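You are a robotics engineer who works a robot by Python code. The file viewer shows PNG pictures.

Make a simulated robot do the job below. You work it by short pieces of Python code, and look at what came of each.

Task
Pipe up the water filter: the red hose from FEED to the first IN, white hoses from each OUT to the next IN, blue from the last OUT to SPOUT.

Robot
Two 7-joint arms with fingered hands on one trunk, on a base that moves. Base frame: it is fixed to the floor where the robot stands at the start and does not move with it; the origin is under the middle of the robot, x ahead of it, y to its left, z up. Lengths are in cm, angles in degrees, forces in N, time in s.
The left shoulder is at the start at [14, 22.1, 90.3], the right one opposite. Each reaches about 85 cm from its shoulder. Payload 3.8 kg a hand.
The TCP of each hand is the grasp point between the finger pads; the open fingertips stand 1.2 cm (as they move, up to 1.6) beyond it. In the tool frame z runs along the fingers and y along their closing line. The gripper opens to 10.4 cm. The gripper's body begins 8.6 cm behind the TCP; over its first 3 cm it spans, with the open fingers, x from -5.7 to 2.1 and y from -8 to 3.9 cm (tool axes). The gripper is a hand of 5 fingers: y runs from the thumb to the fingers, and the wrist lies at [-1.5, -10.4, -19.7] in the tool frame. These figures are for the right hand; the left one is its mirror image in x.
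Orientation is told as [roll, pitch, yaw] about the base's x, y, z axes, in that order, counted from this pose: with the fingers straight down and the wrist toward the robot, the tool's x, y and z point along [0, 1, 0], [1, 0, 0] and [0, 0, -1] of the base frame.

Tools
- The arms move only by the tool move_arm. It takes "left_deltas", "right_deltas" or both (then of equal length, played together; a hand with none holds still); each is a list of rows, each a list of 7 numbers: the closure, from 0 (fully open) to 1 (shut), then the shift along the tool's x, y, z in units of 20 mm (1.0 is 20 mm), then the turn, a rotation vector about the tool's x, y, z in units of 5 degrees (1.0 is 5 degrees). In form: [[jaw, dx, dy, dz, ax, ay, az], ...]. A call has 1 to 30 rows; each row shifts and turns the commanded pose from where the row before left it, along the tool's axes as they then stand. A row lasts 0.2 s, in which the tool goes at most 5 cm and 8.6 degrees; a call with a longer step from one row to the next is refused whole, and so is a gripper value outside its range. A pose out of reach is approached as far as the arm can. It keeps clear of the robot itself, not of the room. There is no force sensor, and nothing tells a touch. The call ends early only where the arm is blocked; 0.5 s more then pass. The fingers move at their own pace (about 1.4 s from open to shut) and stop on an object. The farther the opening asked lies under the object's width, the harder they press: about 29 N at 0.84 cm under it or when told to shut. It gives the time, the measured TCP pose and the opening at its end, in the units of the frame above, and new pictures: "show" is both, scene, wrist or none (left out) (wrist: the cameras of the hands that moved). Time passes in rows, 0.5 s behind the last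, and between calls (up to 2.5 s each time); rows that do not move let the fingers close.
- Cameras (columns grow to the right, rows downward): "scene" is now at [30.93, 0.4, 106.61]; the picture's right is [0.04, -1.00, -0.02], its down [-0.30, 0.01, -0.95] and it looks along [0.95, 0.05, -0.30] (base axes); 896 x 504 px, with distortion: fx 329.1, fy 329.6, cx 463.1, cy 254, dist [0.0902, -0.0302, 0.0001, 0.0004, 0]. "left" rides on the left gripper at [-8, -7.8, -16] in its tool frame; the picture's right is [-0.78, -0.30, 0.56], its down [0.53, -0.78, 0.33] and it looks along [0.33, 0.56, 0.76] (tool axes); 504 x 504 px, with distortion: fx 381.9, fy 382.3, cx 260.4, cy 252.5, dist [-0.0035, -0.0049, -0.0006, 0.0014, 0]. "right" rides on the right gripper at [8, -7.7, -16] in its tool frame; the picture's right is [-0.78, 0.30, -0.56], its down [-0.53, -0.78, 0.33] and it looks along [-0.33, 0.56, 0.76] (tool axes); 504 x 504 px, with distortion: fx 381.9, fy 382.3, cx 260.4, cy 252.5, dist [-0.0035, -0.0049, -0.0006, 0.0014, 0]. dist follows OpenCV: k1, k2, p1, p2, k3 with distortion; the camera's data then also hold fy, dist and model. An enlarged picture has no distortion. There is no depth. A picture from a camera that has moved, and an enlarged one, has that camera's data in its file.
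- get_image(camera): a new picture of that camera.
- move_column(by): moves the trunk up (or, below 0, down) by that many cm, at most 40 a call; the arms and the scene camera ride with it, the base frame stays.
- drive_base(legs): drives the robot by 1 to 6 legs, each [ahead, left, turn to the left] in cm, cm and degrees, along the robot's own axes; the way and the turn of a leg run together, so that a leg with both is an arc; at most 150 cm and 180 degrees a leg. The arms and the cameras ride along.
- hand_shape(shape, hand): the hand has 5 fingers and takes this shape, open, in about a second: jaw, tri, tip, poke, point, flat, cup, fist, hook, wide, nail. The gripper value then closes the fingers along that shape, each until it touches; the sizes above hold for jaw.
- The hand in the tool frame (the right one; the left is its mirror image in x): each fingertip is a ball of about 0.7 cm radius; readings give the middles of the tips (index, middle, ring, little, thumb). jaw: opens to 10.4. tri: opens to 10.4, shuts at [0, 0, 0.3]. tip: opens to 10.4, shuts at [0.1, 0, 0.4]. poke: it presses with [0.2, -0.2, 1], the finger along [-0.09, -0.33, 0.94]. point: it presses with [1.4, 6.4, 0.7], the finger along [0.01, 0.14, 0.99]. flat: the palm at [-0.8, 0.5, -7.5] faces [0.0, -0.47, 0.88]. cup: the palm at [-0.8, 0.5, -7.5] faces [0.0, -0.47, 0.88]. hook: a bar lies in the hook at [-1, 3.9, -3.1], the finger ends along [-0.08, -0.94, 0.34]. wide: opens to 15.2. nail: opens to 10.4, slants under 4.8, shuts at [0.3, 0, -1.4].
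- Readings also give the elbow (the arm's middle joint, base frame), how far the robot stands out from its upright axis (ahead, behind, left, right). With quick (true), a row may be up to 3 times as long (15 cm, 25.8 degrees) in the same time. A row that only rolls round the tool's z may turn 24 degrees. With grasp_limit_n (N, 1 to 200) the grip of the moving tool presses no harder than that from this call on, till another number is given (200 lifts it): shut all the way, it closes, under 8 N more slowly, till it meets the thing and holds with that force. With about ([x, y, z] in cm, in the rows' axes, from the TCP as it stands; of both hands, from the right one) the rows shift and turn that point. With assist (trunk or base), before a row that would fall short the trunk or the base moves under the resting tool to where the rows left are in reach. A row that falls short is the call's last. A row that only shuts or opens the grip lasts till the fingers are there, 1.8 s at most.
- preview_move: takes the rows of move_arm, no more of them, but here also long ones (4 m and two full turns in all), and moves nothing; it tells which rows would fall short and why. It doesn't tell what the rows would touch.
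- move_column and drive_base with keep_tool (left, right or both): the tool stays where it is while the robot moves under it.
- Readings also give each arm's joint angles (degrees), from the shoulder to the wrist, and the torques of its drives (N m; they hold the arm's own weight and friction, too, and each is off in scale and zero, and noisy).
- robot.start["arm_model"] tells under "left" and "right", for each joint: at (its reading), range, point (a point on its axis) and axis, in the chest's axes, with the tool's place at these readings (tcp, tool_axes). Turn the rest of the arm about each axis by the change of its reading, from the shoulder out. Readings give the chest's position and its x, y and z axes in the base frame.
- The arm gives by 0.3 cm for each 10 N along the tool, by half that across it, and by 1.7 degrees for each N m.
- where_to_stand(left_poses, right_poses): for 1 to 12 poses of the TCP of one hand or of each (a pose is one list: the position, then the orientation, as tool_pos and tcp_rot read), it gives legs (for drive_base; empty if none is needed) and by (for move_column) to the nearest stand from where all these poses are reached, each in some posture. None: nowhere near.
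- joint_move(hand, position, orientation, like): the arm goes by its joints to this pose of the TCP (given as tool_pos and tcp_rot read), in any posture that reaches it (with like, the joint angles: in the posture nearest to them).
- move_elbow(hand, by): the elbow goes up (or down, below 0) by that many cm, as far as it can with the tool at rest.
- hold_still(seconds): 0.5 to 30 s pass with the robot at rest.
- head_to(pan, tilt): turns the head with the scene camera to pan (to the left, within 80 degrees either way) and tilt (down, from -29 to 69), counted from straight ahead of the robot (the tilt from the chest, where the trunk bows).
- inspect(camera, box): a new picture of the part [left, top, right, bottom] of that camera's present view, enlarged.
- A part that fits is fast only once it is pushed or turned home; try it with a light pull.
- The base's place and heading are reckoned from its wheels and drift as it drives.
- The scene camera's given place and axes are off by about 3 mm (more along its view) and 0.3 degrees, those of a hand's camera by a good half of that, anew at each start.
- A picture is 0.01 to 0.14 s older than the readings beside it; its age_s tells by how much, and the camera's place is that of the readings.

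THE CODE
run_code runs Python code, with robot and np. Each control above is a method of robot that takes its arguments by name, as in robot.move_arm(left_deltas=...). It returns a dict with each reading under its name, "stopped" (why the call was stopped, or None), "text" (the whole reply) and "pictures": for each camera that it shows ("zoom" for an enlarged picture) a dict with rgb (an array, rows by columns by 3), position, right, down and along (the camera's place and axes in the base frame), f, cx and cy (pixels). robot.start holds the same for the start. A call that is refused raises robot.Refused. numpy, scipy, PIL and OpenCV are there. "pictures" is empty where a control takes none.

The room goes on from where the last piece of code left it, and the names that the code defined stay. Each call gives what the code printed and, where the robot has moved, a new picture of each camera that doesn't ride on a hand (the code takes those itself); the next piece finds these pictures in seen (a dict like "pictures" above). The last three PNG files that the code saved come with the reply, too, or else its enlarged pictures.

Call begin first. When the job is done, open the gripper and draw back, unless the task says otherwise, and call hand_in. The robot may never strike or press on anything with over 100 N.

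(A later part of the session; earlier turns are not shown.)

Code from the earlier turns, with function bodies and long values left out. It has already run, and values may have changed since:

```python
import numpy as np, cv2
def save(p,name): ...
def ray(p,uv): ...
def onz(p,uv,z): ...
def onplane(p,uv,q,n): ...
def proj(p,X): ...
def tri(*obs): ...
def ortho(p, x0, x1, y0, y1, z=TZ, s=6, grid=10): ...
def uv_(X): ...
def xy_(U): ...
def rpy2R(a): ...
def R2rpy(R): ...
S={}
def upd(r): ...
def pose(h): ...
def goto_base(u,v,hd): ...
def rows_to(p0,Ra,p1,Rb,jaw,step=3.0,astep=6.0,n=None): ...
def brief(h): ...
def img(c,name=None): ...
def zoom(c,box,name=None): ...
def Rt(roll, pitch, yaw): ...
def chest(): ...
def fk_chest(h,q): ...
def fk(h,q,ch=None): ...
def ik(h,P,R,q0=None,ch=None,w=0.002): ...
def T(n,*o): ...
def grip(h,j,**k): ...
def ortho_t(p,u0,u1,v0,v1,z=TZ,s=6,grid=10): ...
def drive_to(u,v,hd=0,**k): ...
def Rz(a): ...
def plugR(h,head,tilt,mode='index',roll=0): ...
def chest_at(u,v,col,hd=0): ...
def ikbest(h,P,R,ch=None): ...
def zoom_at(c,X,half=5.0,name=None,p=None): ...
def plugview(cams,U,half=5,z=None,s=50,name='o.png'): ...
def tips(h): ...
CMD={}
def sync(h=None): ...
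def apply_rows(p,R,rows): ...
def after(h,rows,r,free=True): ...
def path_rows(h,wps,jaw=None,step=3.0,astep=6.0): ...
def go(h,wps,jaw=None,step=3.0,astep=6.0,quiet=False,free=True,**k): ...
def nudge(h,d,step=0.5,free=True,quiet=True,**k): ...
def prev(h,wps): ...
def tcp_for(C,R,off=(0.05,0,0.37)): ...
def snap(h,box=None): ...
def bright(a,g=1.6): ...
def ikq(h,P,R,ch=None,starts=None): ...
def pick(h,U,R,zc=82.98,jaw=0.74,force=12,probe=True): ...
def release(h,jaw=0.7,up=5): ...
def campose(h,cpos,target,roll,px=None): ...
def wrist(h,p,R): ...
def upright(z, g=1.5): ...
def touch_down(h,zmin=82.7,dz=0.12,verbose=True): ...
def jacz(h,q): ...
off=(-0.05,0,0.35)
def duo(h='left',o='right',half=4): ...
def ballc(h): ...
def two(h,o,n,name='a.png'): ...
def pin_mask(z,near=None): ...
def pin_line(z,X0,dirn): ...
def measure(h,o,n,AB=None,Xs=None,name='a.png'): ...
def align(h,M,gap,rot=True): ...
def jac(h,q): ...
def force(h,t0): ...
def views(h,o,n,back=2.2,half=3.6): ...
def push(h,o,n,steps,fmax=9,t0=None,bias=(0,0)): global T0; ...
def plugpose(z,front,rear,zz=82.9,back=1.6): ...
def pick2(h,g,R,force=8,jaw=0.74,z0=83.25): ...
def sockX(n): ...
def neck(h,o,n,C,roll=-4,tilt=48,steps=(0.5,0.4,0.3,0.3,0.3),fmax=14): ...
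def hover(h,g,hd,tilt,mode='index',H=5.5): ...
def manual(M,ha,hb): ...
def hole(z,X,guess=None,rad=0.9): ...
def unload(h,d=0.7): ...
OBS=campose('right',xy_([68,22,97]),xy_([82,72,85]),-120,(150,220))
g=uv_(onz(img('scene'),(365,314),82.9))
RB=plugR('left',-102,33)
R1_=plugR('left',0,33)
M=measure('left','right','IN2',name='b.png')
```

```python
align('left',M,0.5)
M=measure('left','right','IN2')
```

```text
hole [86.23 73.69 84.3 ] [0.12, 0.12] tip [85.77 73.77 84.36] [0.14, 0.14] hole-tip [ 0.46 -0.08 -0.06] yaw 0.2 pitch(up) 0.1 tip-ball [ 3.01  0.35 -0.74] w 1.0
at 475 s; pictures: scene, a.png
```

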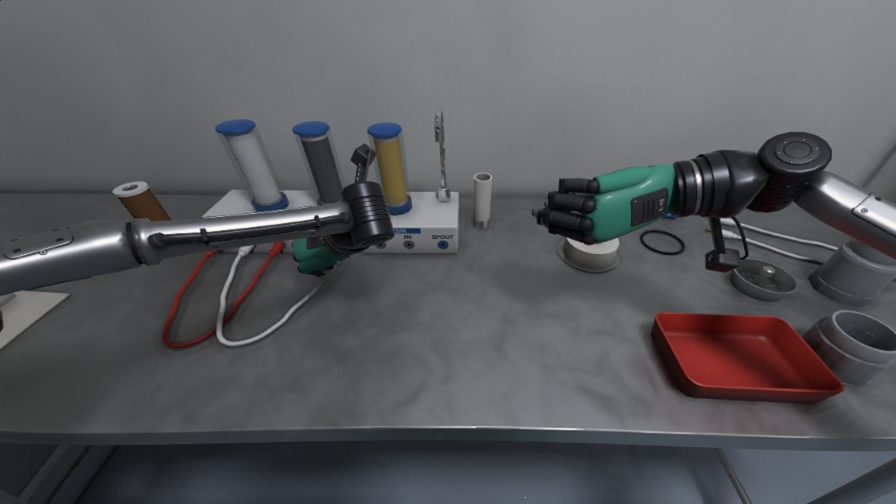

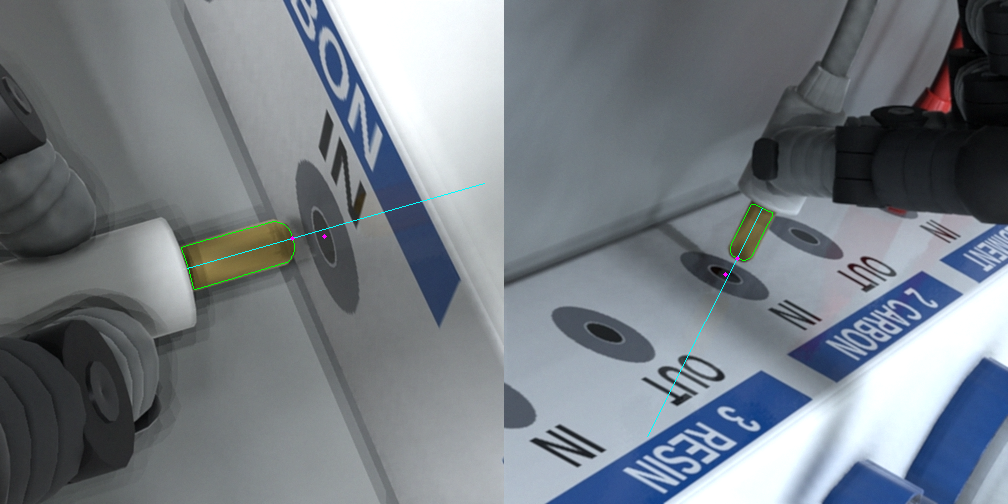

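```python
nudge('left',[0.3,-0.07,-0.06])
AXIS=(uv_(CMD['left'][0]+CMD['left'][1]@np.array([0,0,0.35])));print(AXIS,S['left_fingertips'])
push('left','right','IN2',[0.4,0.25,0.2],fmax=2.5)
```

```text
[83.03 73.33 84.87] [[-0.14, 1.34, 0.35], [0.81, -0.15, -5.95], [2.59, -0.41, -6.51], [3.65, -0.66, -6.94], [-0.04, -0.97, 0.32]]
cmd [83.25 73.32 85.17] meas [83.2  73.33 85.14] F [-1.34 -0.5   1.21] w 1.0 [-0.14, 1.34, 0.35] [-0.04, -0.97, 0.32]
cmd [83.5  73.32 85.17] meas [83.36 73.41 85.08] F [ 0.87 -0.17  0.09] w 1.0 [-0.14, 1.34, 0.35] [-0.04, -0.97, 0.32]
cmd [83.7  73.32 85.17] meas [83.54 73.5  85.25] F [ 2.26 -0.16  0.19] w 1.0 [-0.14, 1.34, 0.35] [-0.04, -0.97, 0.32]
at 478 s; pictures: scene, a.png
```

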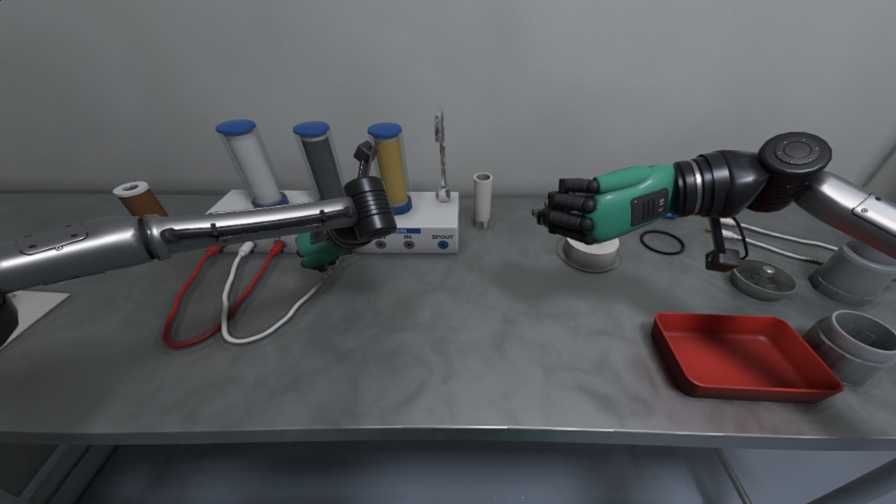

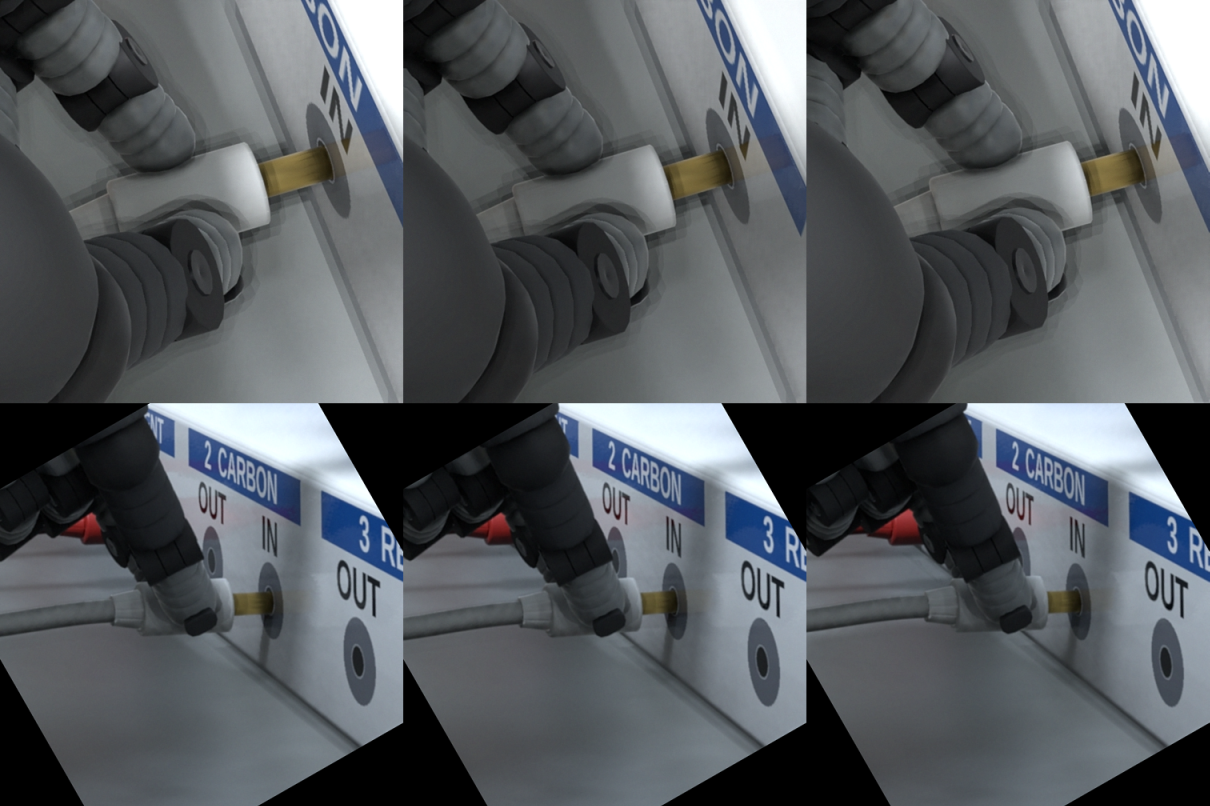

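```python
neck('left','right','IN2',[81.85,73.5,84.2],tilt=44,steps=(0.5,0.4,0.3,0.3),fmax=12)
```

```text
left uvz [81.56 73.49 84.47] rpy [-43.8, 3.9, 70.9] w 2.71 elbow [ 48.87  90.55 106.25] q [96.5, 42.3, -101.0, 102.8, 33.5, -94.4, 171.9] t 480.6
0.16 [-0.14, 0.83, 0.44] [0.04, -0.91, 0.32]
cmd [82.07 73.45 84.38] meas [81.61 73.48 84.4 ] F [6.07 0.18 0.43] w 0.16 [-0.14, 0.83, 0.44] [0.16, -1.11, 0.26]
cmd [82.47 73.4  84.34] meas [81.83 73.5  84.26] F [11.49  0.25  1.09] w 0.08 [-0.14, 0.83, 0.44] [0.32, -0.89, 0.32]
cmd [82.77 73.37 84.31] meas [81.86 73.64 84.23] F [15.83  0.56  1.51] w 0.0 [-0.16, 0.82, 0.54] [0.32, -0.89, 0.32]
at 485 s; pictures: scene, b.png, a.png
```

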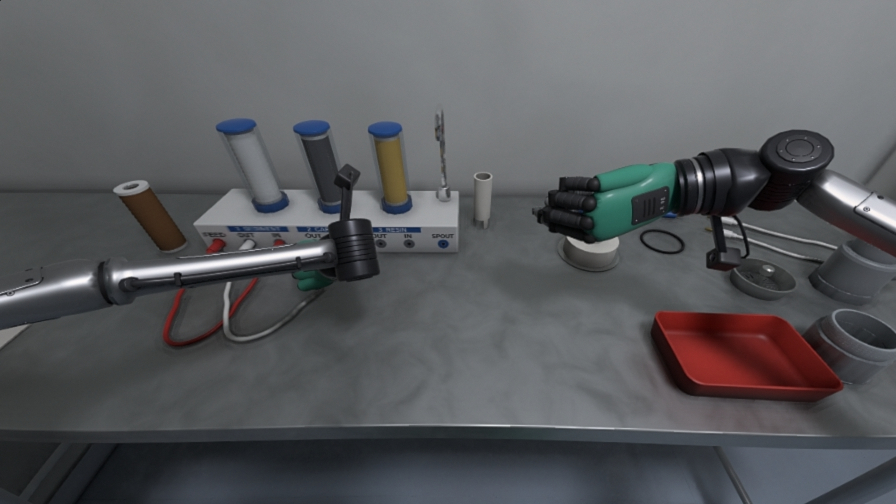

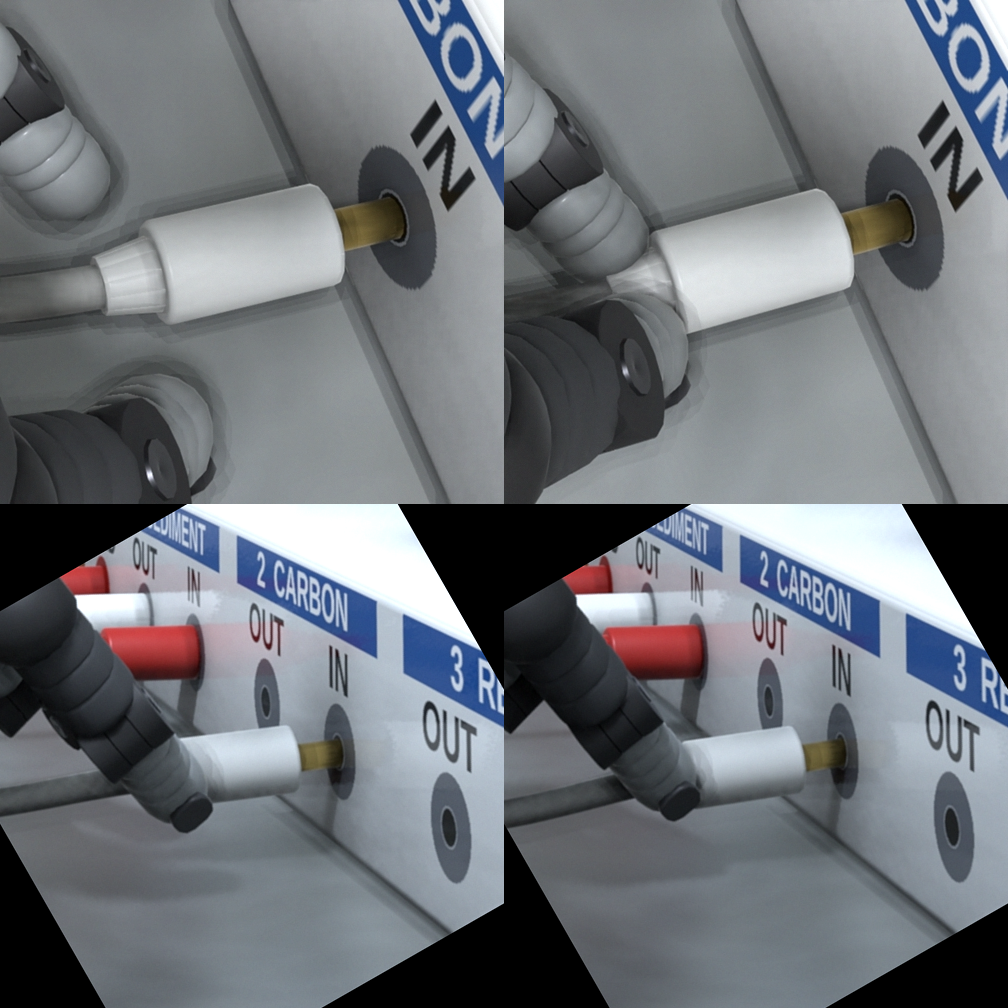

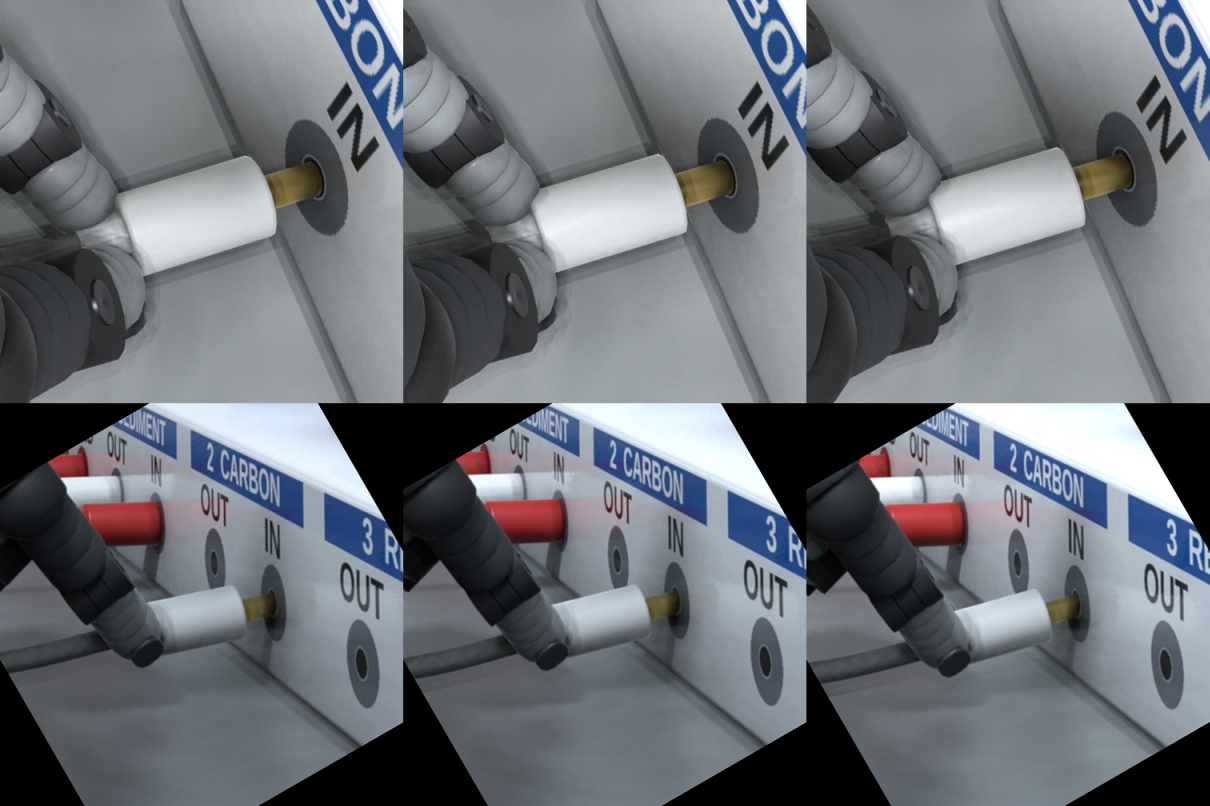

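```python
nudge('left',[-1.0,0.12,0.1],step=0.3,free=False)
neck('left','right','IN2',[81.9,73.5,83.75],tilt=42,steps=None)
T0=np.array(S['left_joint torques'])
ims=[]
for i in range(2):
    nudge('left',[0.05,0,0.2],step=0.1,free=False);print(uv_(CMD['left'][0]),force('left',T0));ims.append(views('left','right','IN2'))
save(np.hstack(ims),'a.png')
```

```text
left uvz [81.55 73.55 83.8 ] rpy [-41.7, 3.9, 71.2] w 2.74 elbow [ 48.98  90.21 105.47] q [94.8, 42.1, -98.7, 101.6, 34.0, -94.9, 169.3] t 488.0
0.0 [-0.09, 0.73, 0.31] [0.04, -0.67, 0.34]
[81.66 73.52 84.14] [1.47 0.22 1.27]
[81.71 73.52 84.34] [ 0.85 -0.05  1.78]
at 492 s; pictures: scene, b.png, a.png
```

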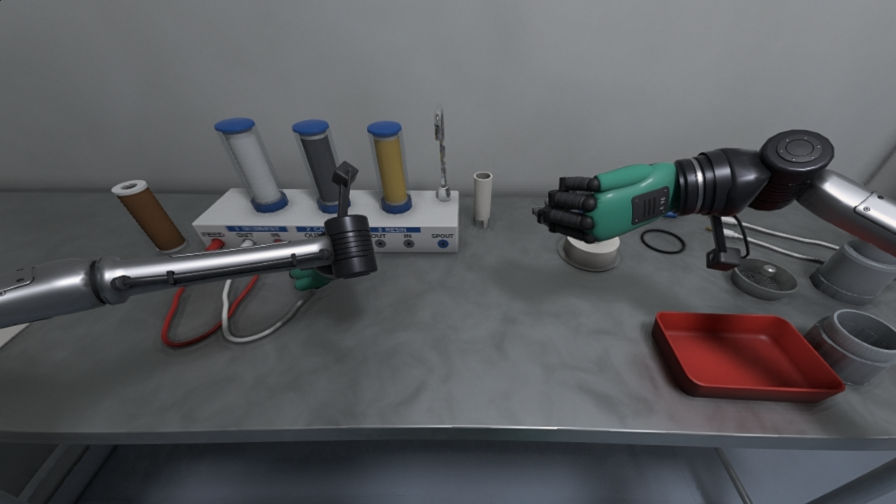

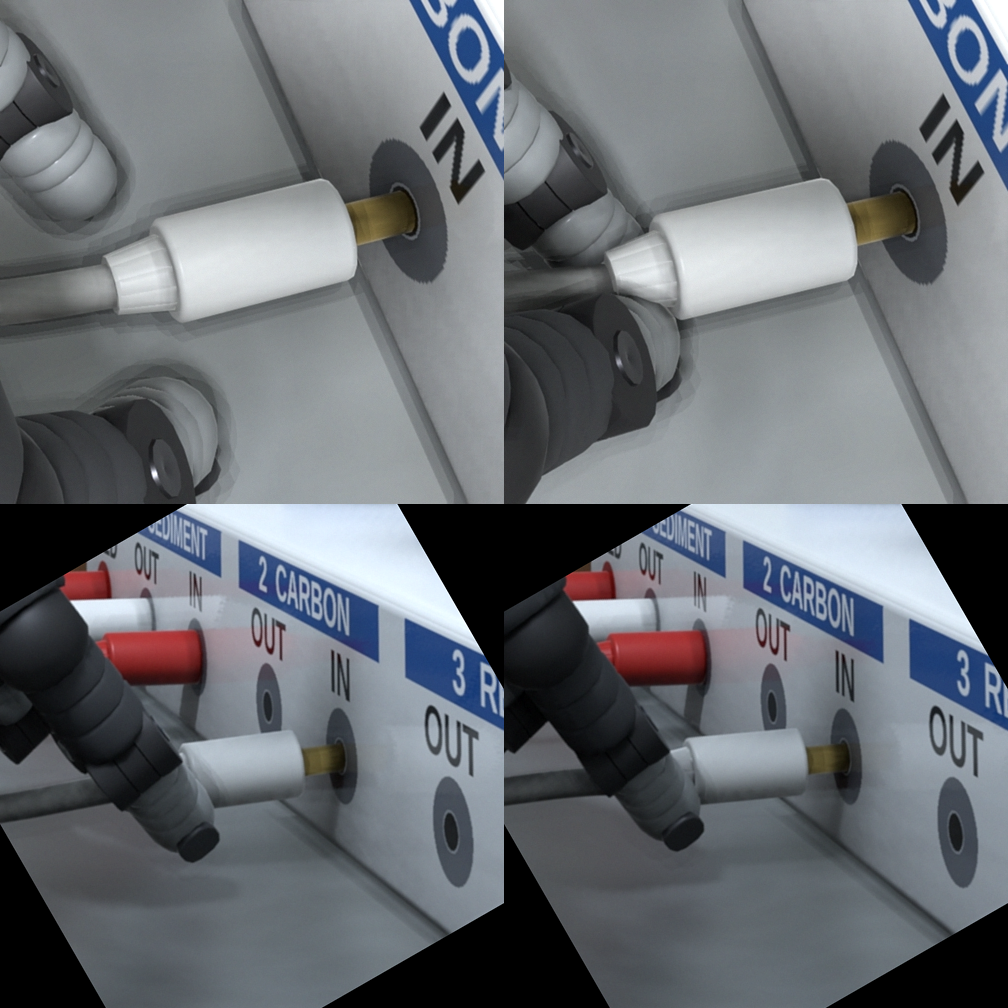

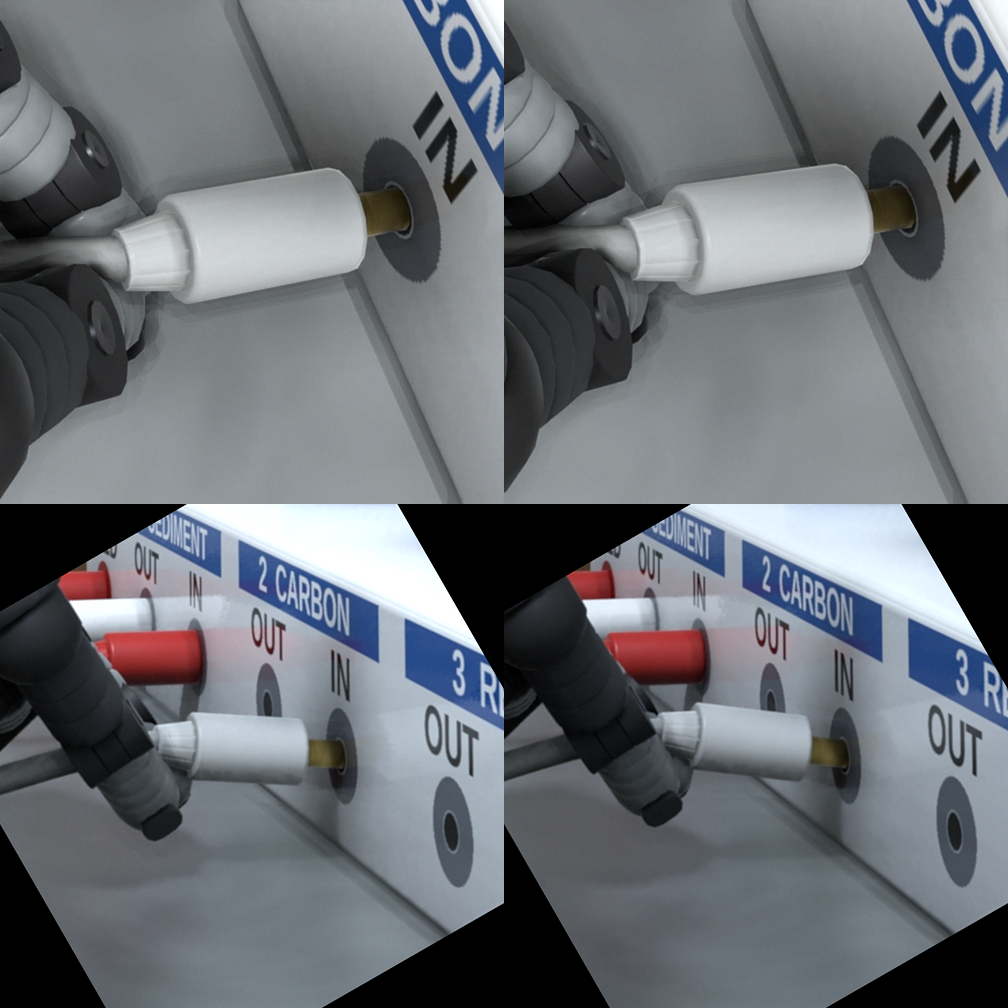

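```python
grip('left',0.75)
RB=plugR('left',0,35,roll=-2)
go('left',[(tcp_for(xy_([83.6,73.5,84.25]),RB,off),RB)],step=0.5,astep=3)
a=views('left','right','IN2')
grip('left',1.0,grasp_limit_n=12);print(S['left_width'],S['left_fingertips'][0],S['left_fingertips'][4])
save(np.hstack([a,views('left','right','IN2')]),'b.png')
```

```text
left uvz [83.42 73.67 84.39] rpy [-34.8, 1.9, 71.1] w 2.64 elbow [ 49.93  88.62 106.  ] q [96.3, 38.0, -96.9, 93.4, 39.8, -95.8, 159.9] t 494.5
0.99 [-0.1, 1.0, 0.42] [0.02, -1.34, 0.3]
at 496 s; pictures: scene, b.png
```

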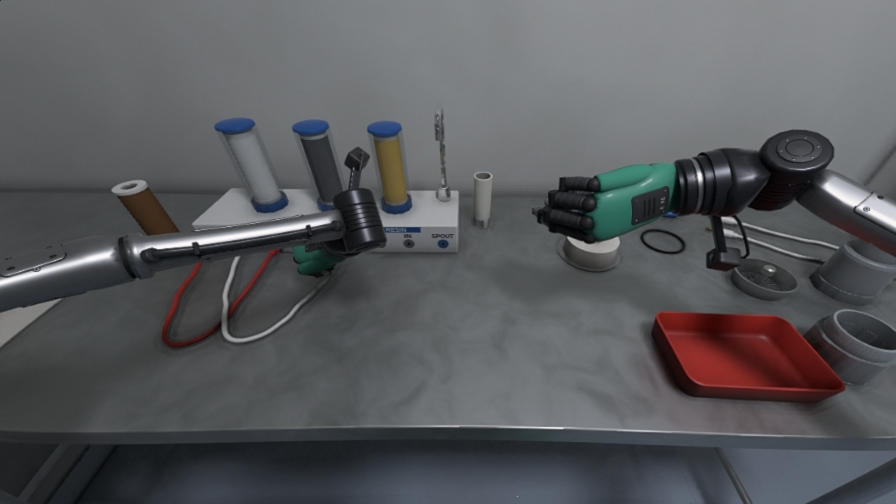

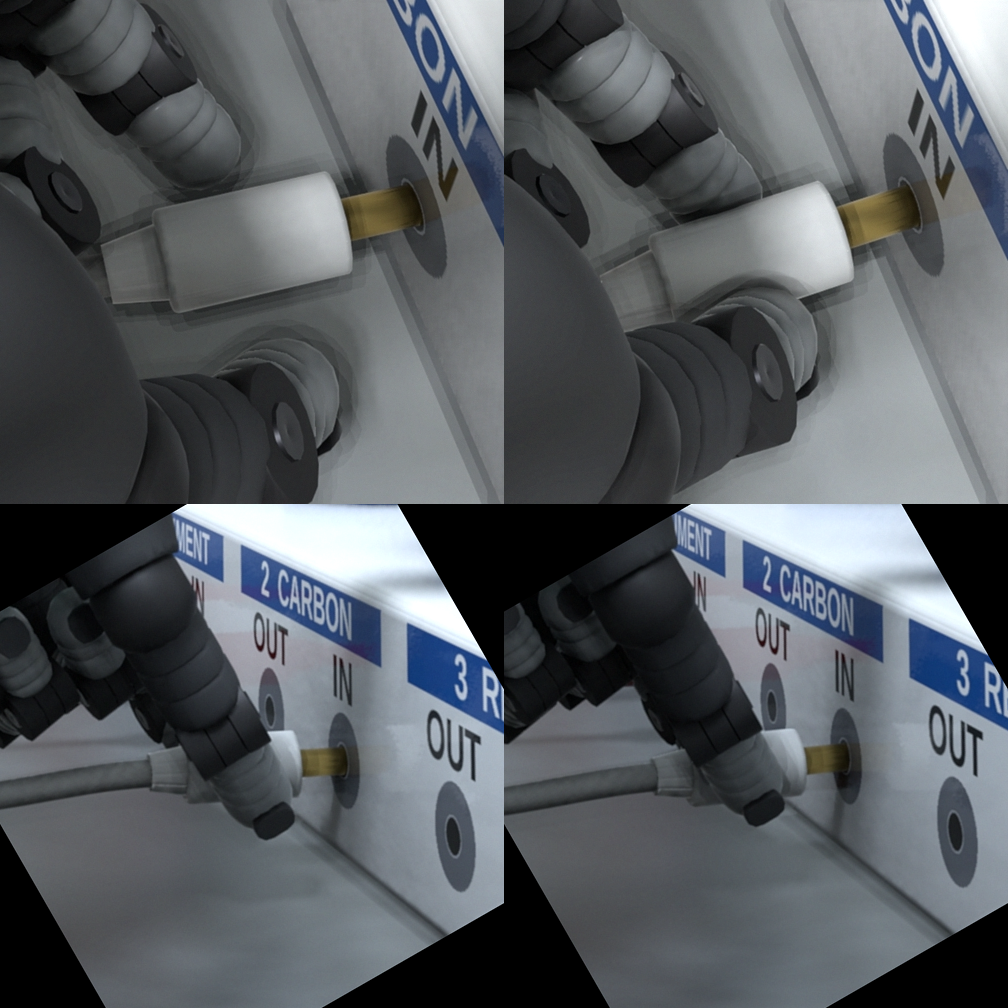

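```python
T0=np.array(S['left_joint torques'])
nudge('left',[0,0,0.17],free=False)
push('left','right','IN2',[0.25,0.25,0.25,0.2],fmax=5,t0=T0)
```

```text
cmd [83.62 73.54 84.65] meas [83.55 73.73 84.67] F [ 2.63 -0.29  0.96] w 1.02 [-0.1, 1.0, 0.42] [0.01, -1.39, 0.26]
cmd [83.87 73.54 84.65] meas [83.7  73.8  84.54] F [5.53 0.18 0.18] w 0.98 [-0.1, 1.0, 0.42] [0.13, -1.4, 0.2]
at 498 s; pictures: scene, a.png
```

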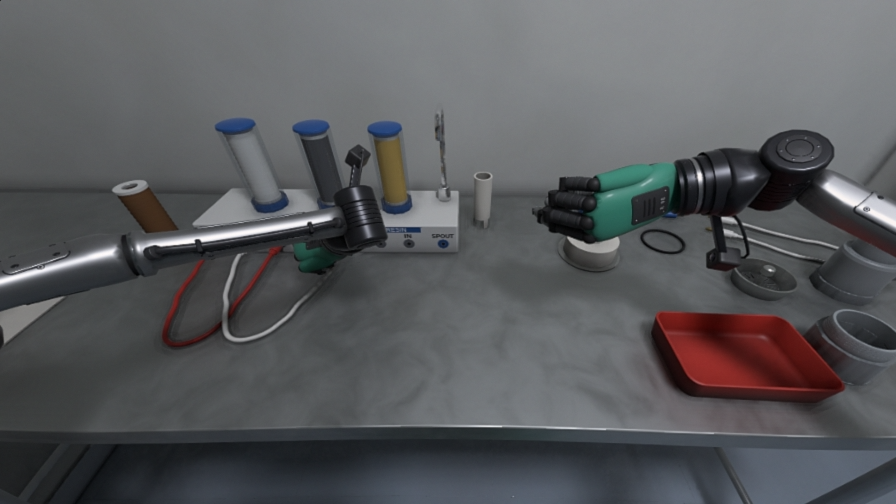

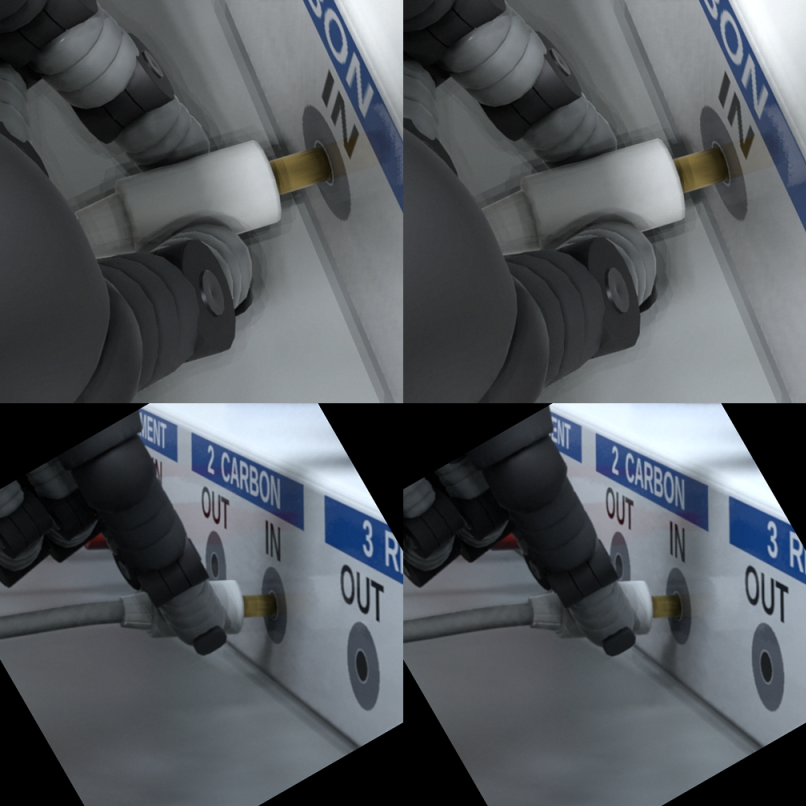

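```python
grip('left',1.0,grasp_limit_n=18)
push('left','right','IN2',[0.2,0.2,0.2,0.2],fmax=9,t0=T0,bias=(-0.15,0))
```

```text
cmd [84.07 73.51 84.65] meas [83.91 73.64 84.75] F [ 3.37 -0.68  1.4 ] w 0.82 [-0.19, 0.98, 0.38] [-0.1, -1.27, 0.19]
cmd [84.27 73.48 84.65] meas [83.91 73.51 84.69] F [ 5.1  -0.84  1.63] w 0.82 [-0.16, 1.07, 0.38] [-0.1, -1.27, 0.19]
cmd [84.47 73.45 84.65] meas [84.04 73.56 84.75] F [ 7.44 -0.81  1.92] w 0.82 [-0.16, 1.07, 0.38] [-0.01, -1.37, 0.2]
cmd [84.67 73.42 84.65] meas [84.16 73.65 84.7 ] F [ 8.89 -0.5   2.36] w 0.82 [-0.16, 1.07, 0.38] [-0.01, -1.37, 0.2]
at 502 s; pictures: scene, a.png
```

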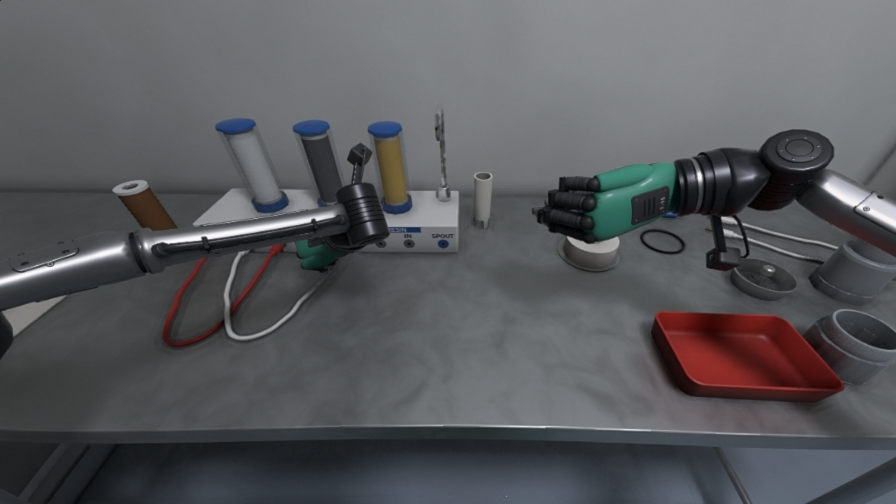

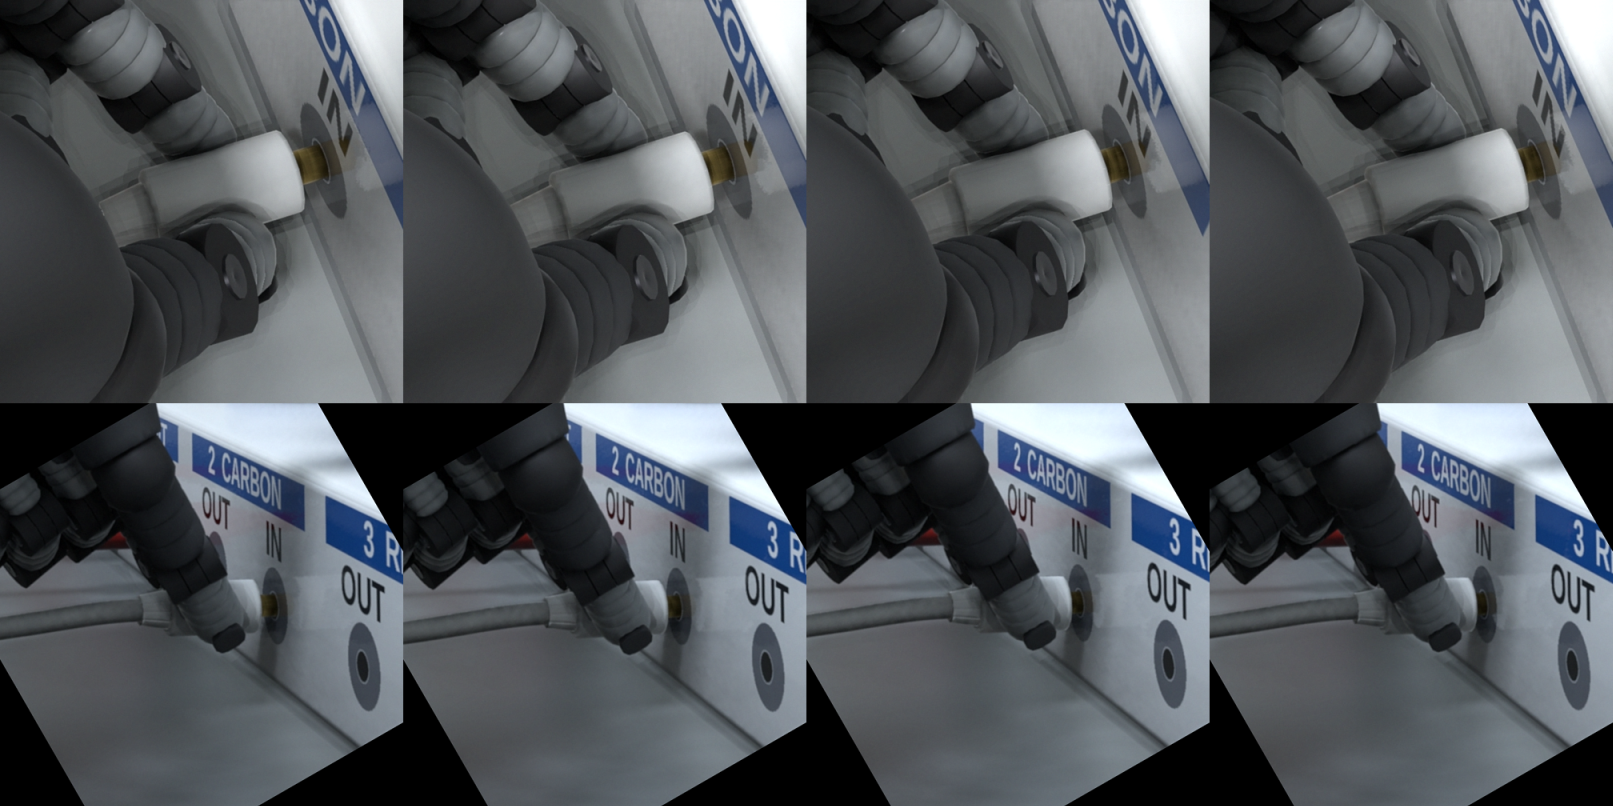

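```python
push('left','right','IN2',[0.2,0.2,0.2],fmax=13,t0=T0,bias=(-0.1,-0.35))
```

```text
cmd [84.87 73.4  84.58] meas [84.2  73.62 84.54] F [11.12 -0.9   1.78] w 0.82 [-0.16, 1.07, 0.38] [-0.01, -1.37, 0.2]
cmd [85.07 73.38 84.51] meas [84.51 73.53 84.45] F [ 8.48 -1.89  0.84] w 0.82 [-0.16, 1.07, 0.38] [-0.01, -1.37, 0.2]
cmd [85.27 73.36 84.44] meas [84.65 73.54 84.54] F [10.94 -1.71  0.07] w 0.83 [-0.16, 1.07, 0.38] [0.04, -1.18, 0.2]
at 503 s; pictures: scene, a.png
```

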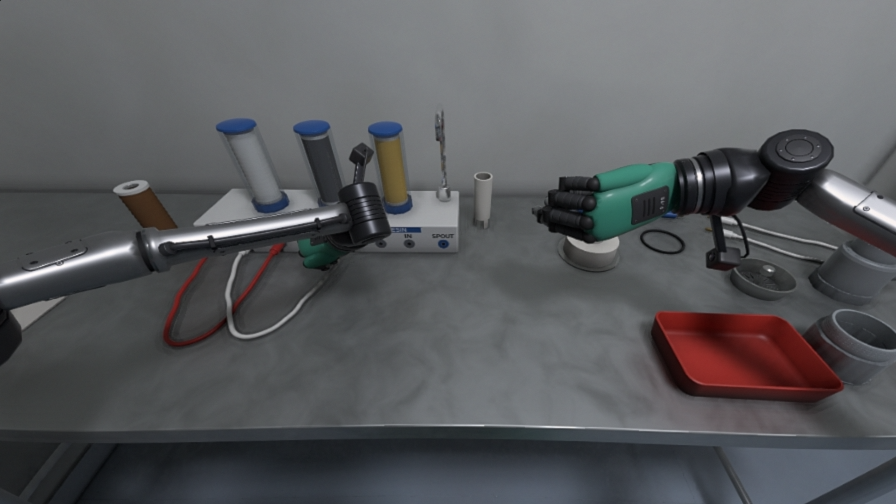

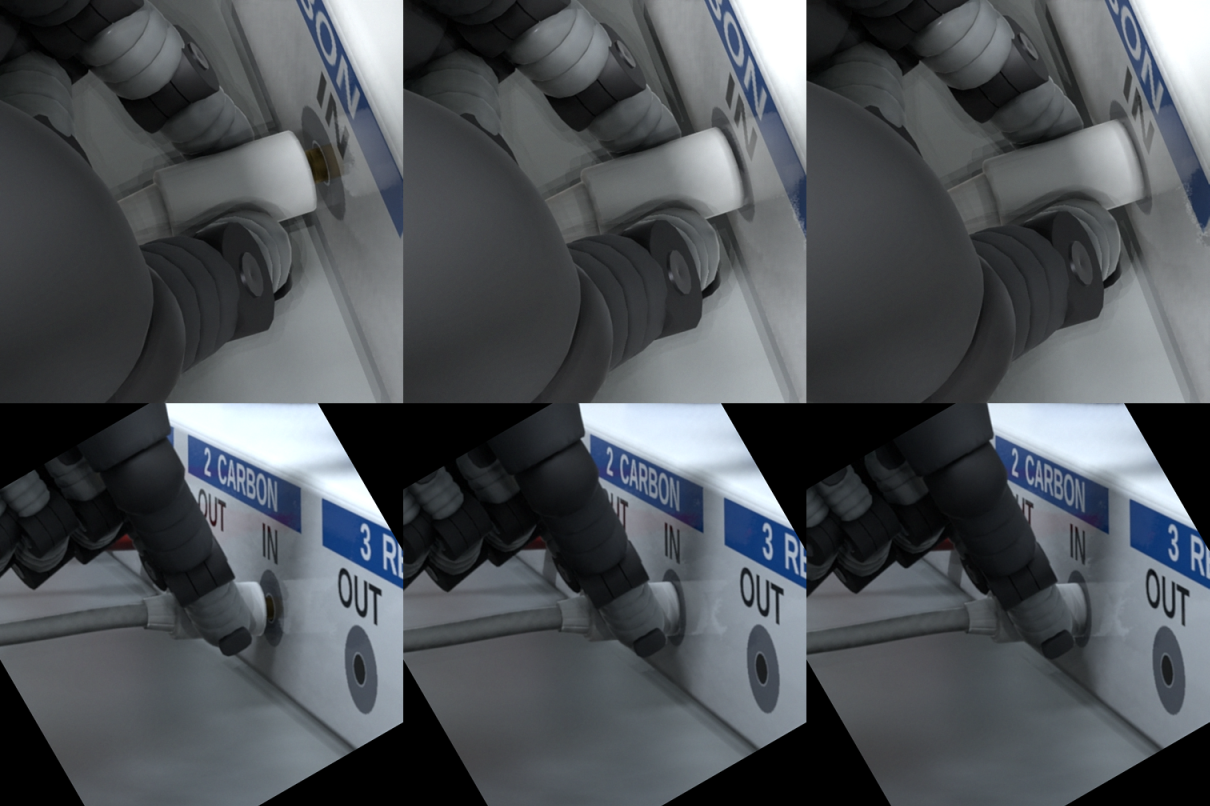

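```python
nudge('left',[-0.65,0.15,0.1],step=0.3,free=False);print(force('left',T0))
nudge('left',[-0.25,0,0],step=0.3,free=False);print(force('left',T0));save(views('left','right','IN2'),'a.png')
nudge('left',[0.25,0,0],step=0.3,free=False)
grip('left',0.73);nudge('left',[-2,0,5],step=1.0)
go('left',[(xy_([68,72,100]),plugR('left',-40,25)),(xy_([62,72,112]),plugR('left',-80,10))])
A=zoom_at('right',xy_([84,80,84.5]),7);save(upright(A),'b.png')
go('right',[(xy_([68,36,108]),OBS[1]),(xy_([64,28,112]),plugR('right',-70,10,'little'))],astep=8)
zoom_at('scene',xy_([80,82,84.5]),10,'c.png')
```

```text
[ 3.29 -0.1   0.32]
[-0.42 -1.13  0.45]
left uvz [ 62.06  71.92 111.96] rpy [-9.7, 0.1, -9.0] w 3.08 elbow [ 36.28  99.61 115.05] q [124.3, 70.7, -69.7, 125.8, 90.4, -95.8, 67.7] t 511.8
right uvz [ 63.98  27.96 111.89] rpy [-9.8, 0.2, 1.0] w 0.93 elbow [ 42.11   3.78 110.34] q [99.8, 62.0, -43.0, 121.3, 82.5, -104.6, 29.7] t 516.2
at 516 s; pictures: scene, a.png, b.png, c.png
```

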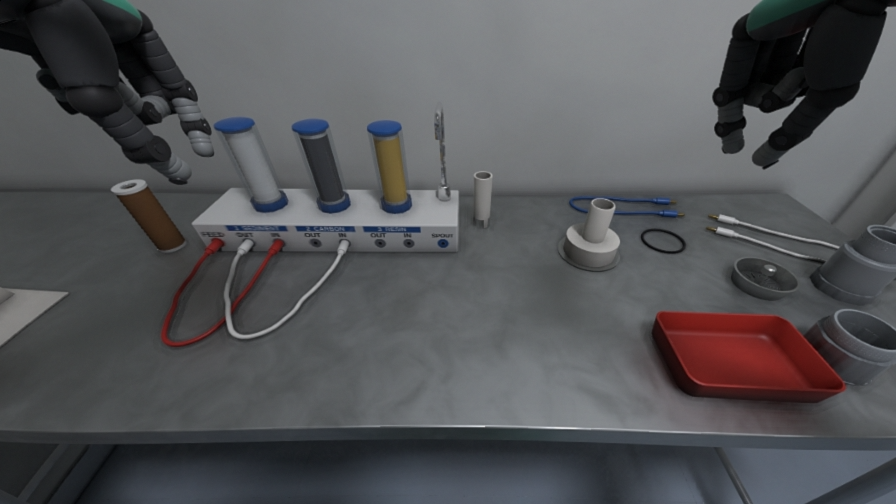

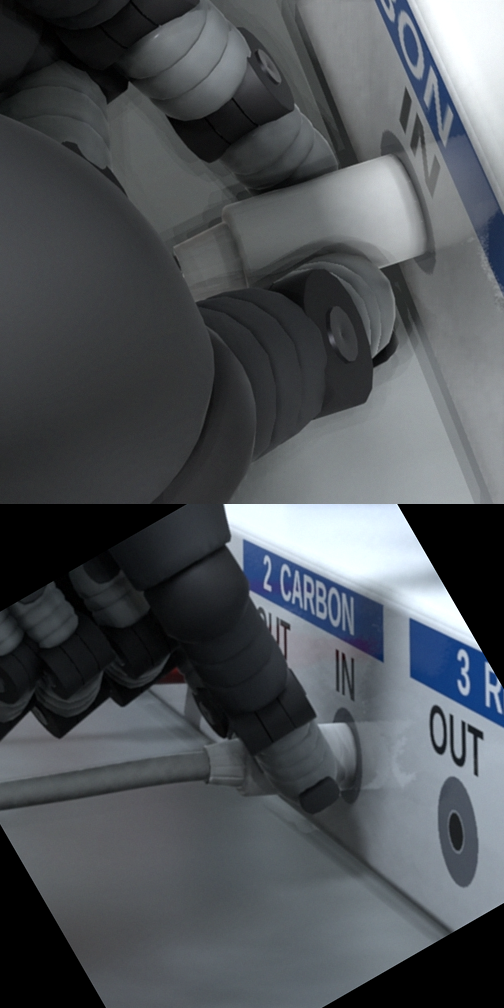

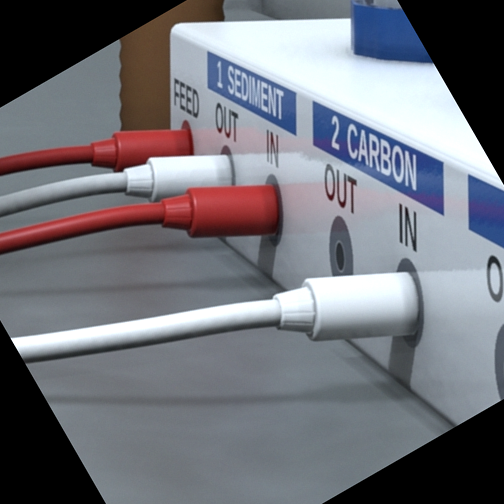

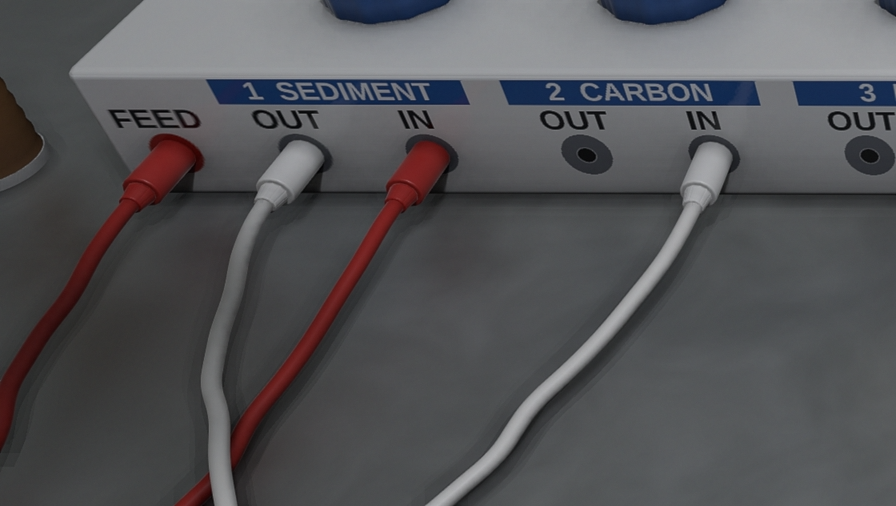

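```python
drive_to(21,18);sync()
r=upd(robot.head_to(pan=-8,tilt=25));sync();P7=r['pictures']['scene']
R7=img('right','r.png')
save(ortho_t(zoom('scene',[380,130,760,345]),55,115,-30,45,z=82.5,s=12,grid=5),'o.png');brief('right');brief('left')
```

```text
base [21.29 19.1 ] 0.8999999999999986 [49.2, 35.8, 55.7, 54.8]
right uvz [ 66.57  -3.2  112.01] rpy [-9.9, 0.1, 1.6] w 0.93 elbow [ 44.45 -27.61 110.64] q [99.8, 62.0, -43.0, 121.4, 82.4, -104.5, 29.5] t 519.9
left uvz [ 64.13  40.8  112.02] rpy [-9.8, 0.0, -8.6] w 3.08 elbow [ 38.19  68.32 114.87] q [127.6, 70.9, -72.9, 125.7, 91.0, -95.0, 67.8] t 519.9
at 520 s; pictures: scene, r.png, o.png
```

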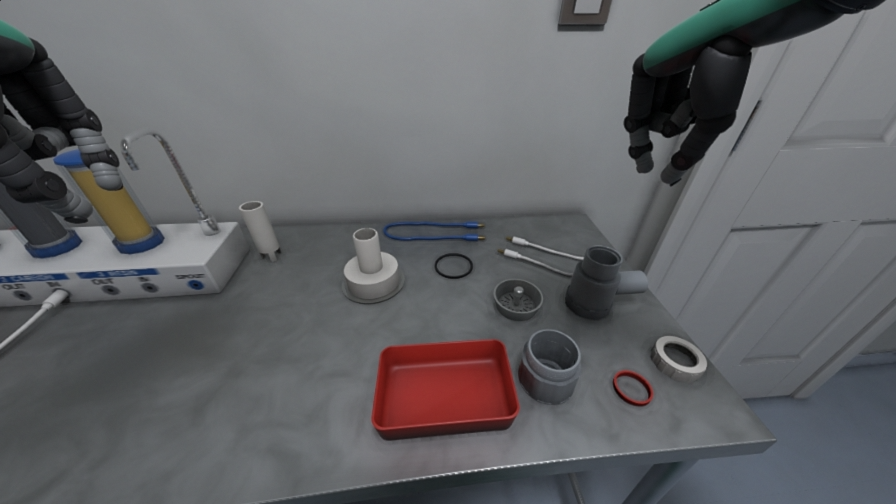

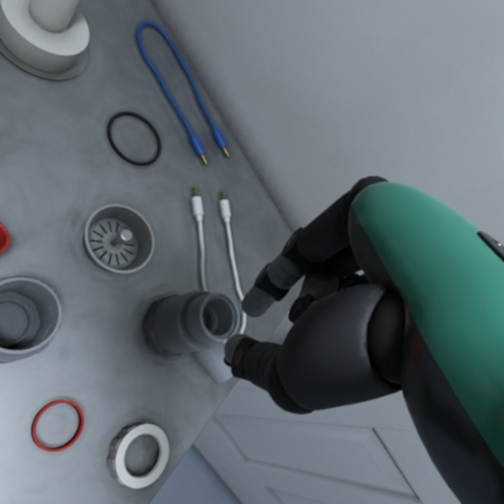

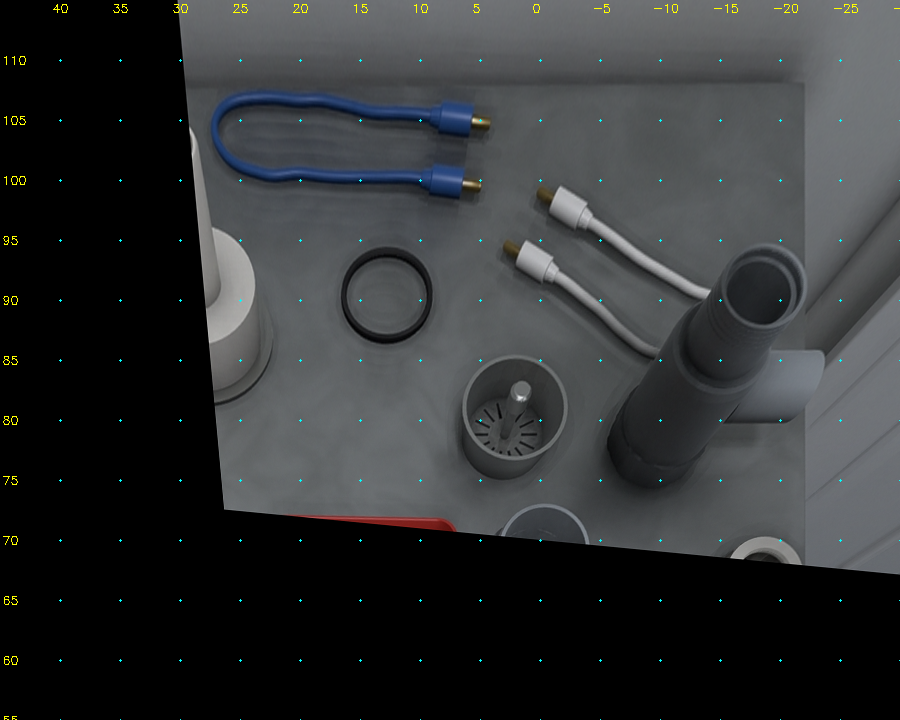

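```python
print('trap top',uv_(tri((P7,(603,256)),(R7,(219,317)))[0]),'standpipe top',uv_(onz(P7,(365,234),94.3)))
RD=plugR('right',55,22)
H=hover('right',[92.8,0.4],55,22)
print(prev('right',[(xy_([80,2,108]),plugR('right',80,15)),H,(xy_([92.8,0.4,83.3]),RD),(xy_([92.8,0,110]),RD),(xy_([88,0,128]),plugR('right',55,45))]))
go('right',[(xy_([80,2,108]),plugR('right',80,15)),(H[0]+np.array([0,0,8]),H[1]),H],jaw=0.72)
Zs=plugview(['right','scene'],[93,0],half=5,s=50,name='o2.png',z=82.9);img('right','r.png')
```

```text
trap top [78.08 -9.37 92.75] standpipe top [84.83 27.44 94.3 ]
every row is in reach
right uvz [91.01  2.05 88.58] rpy [22.0, 0.2, -54.1] w 2.72 elbow [ 51.83 -18.67  99.98] q [78.2, 39.1, -61.1, 87.4, 38.0, -74.8, 86.1] t 523.5
at 523 s; pictures: scene, o2.png, r.png
```

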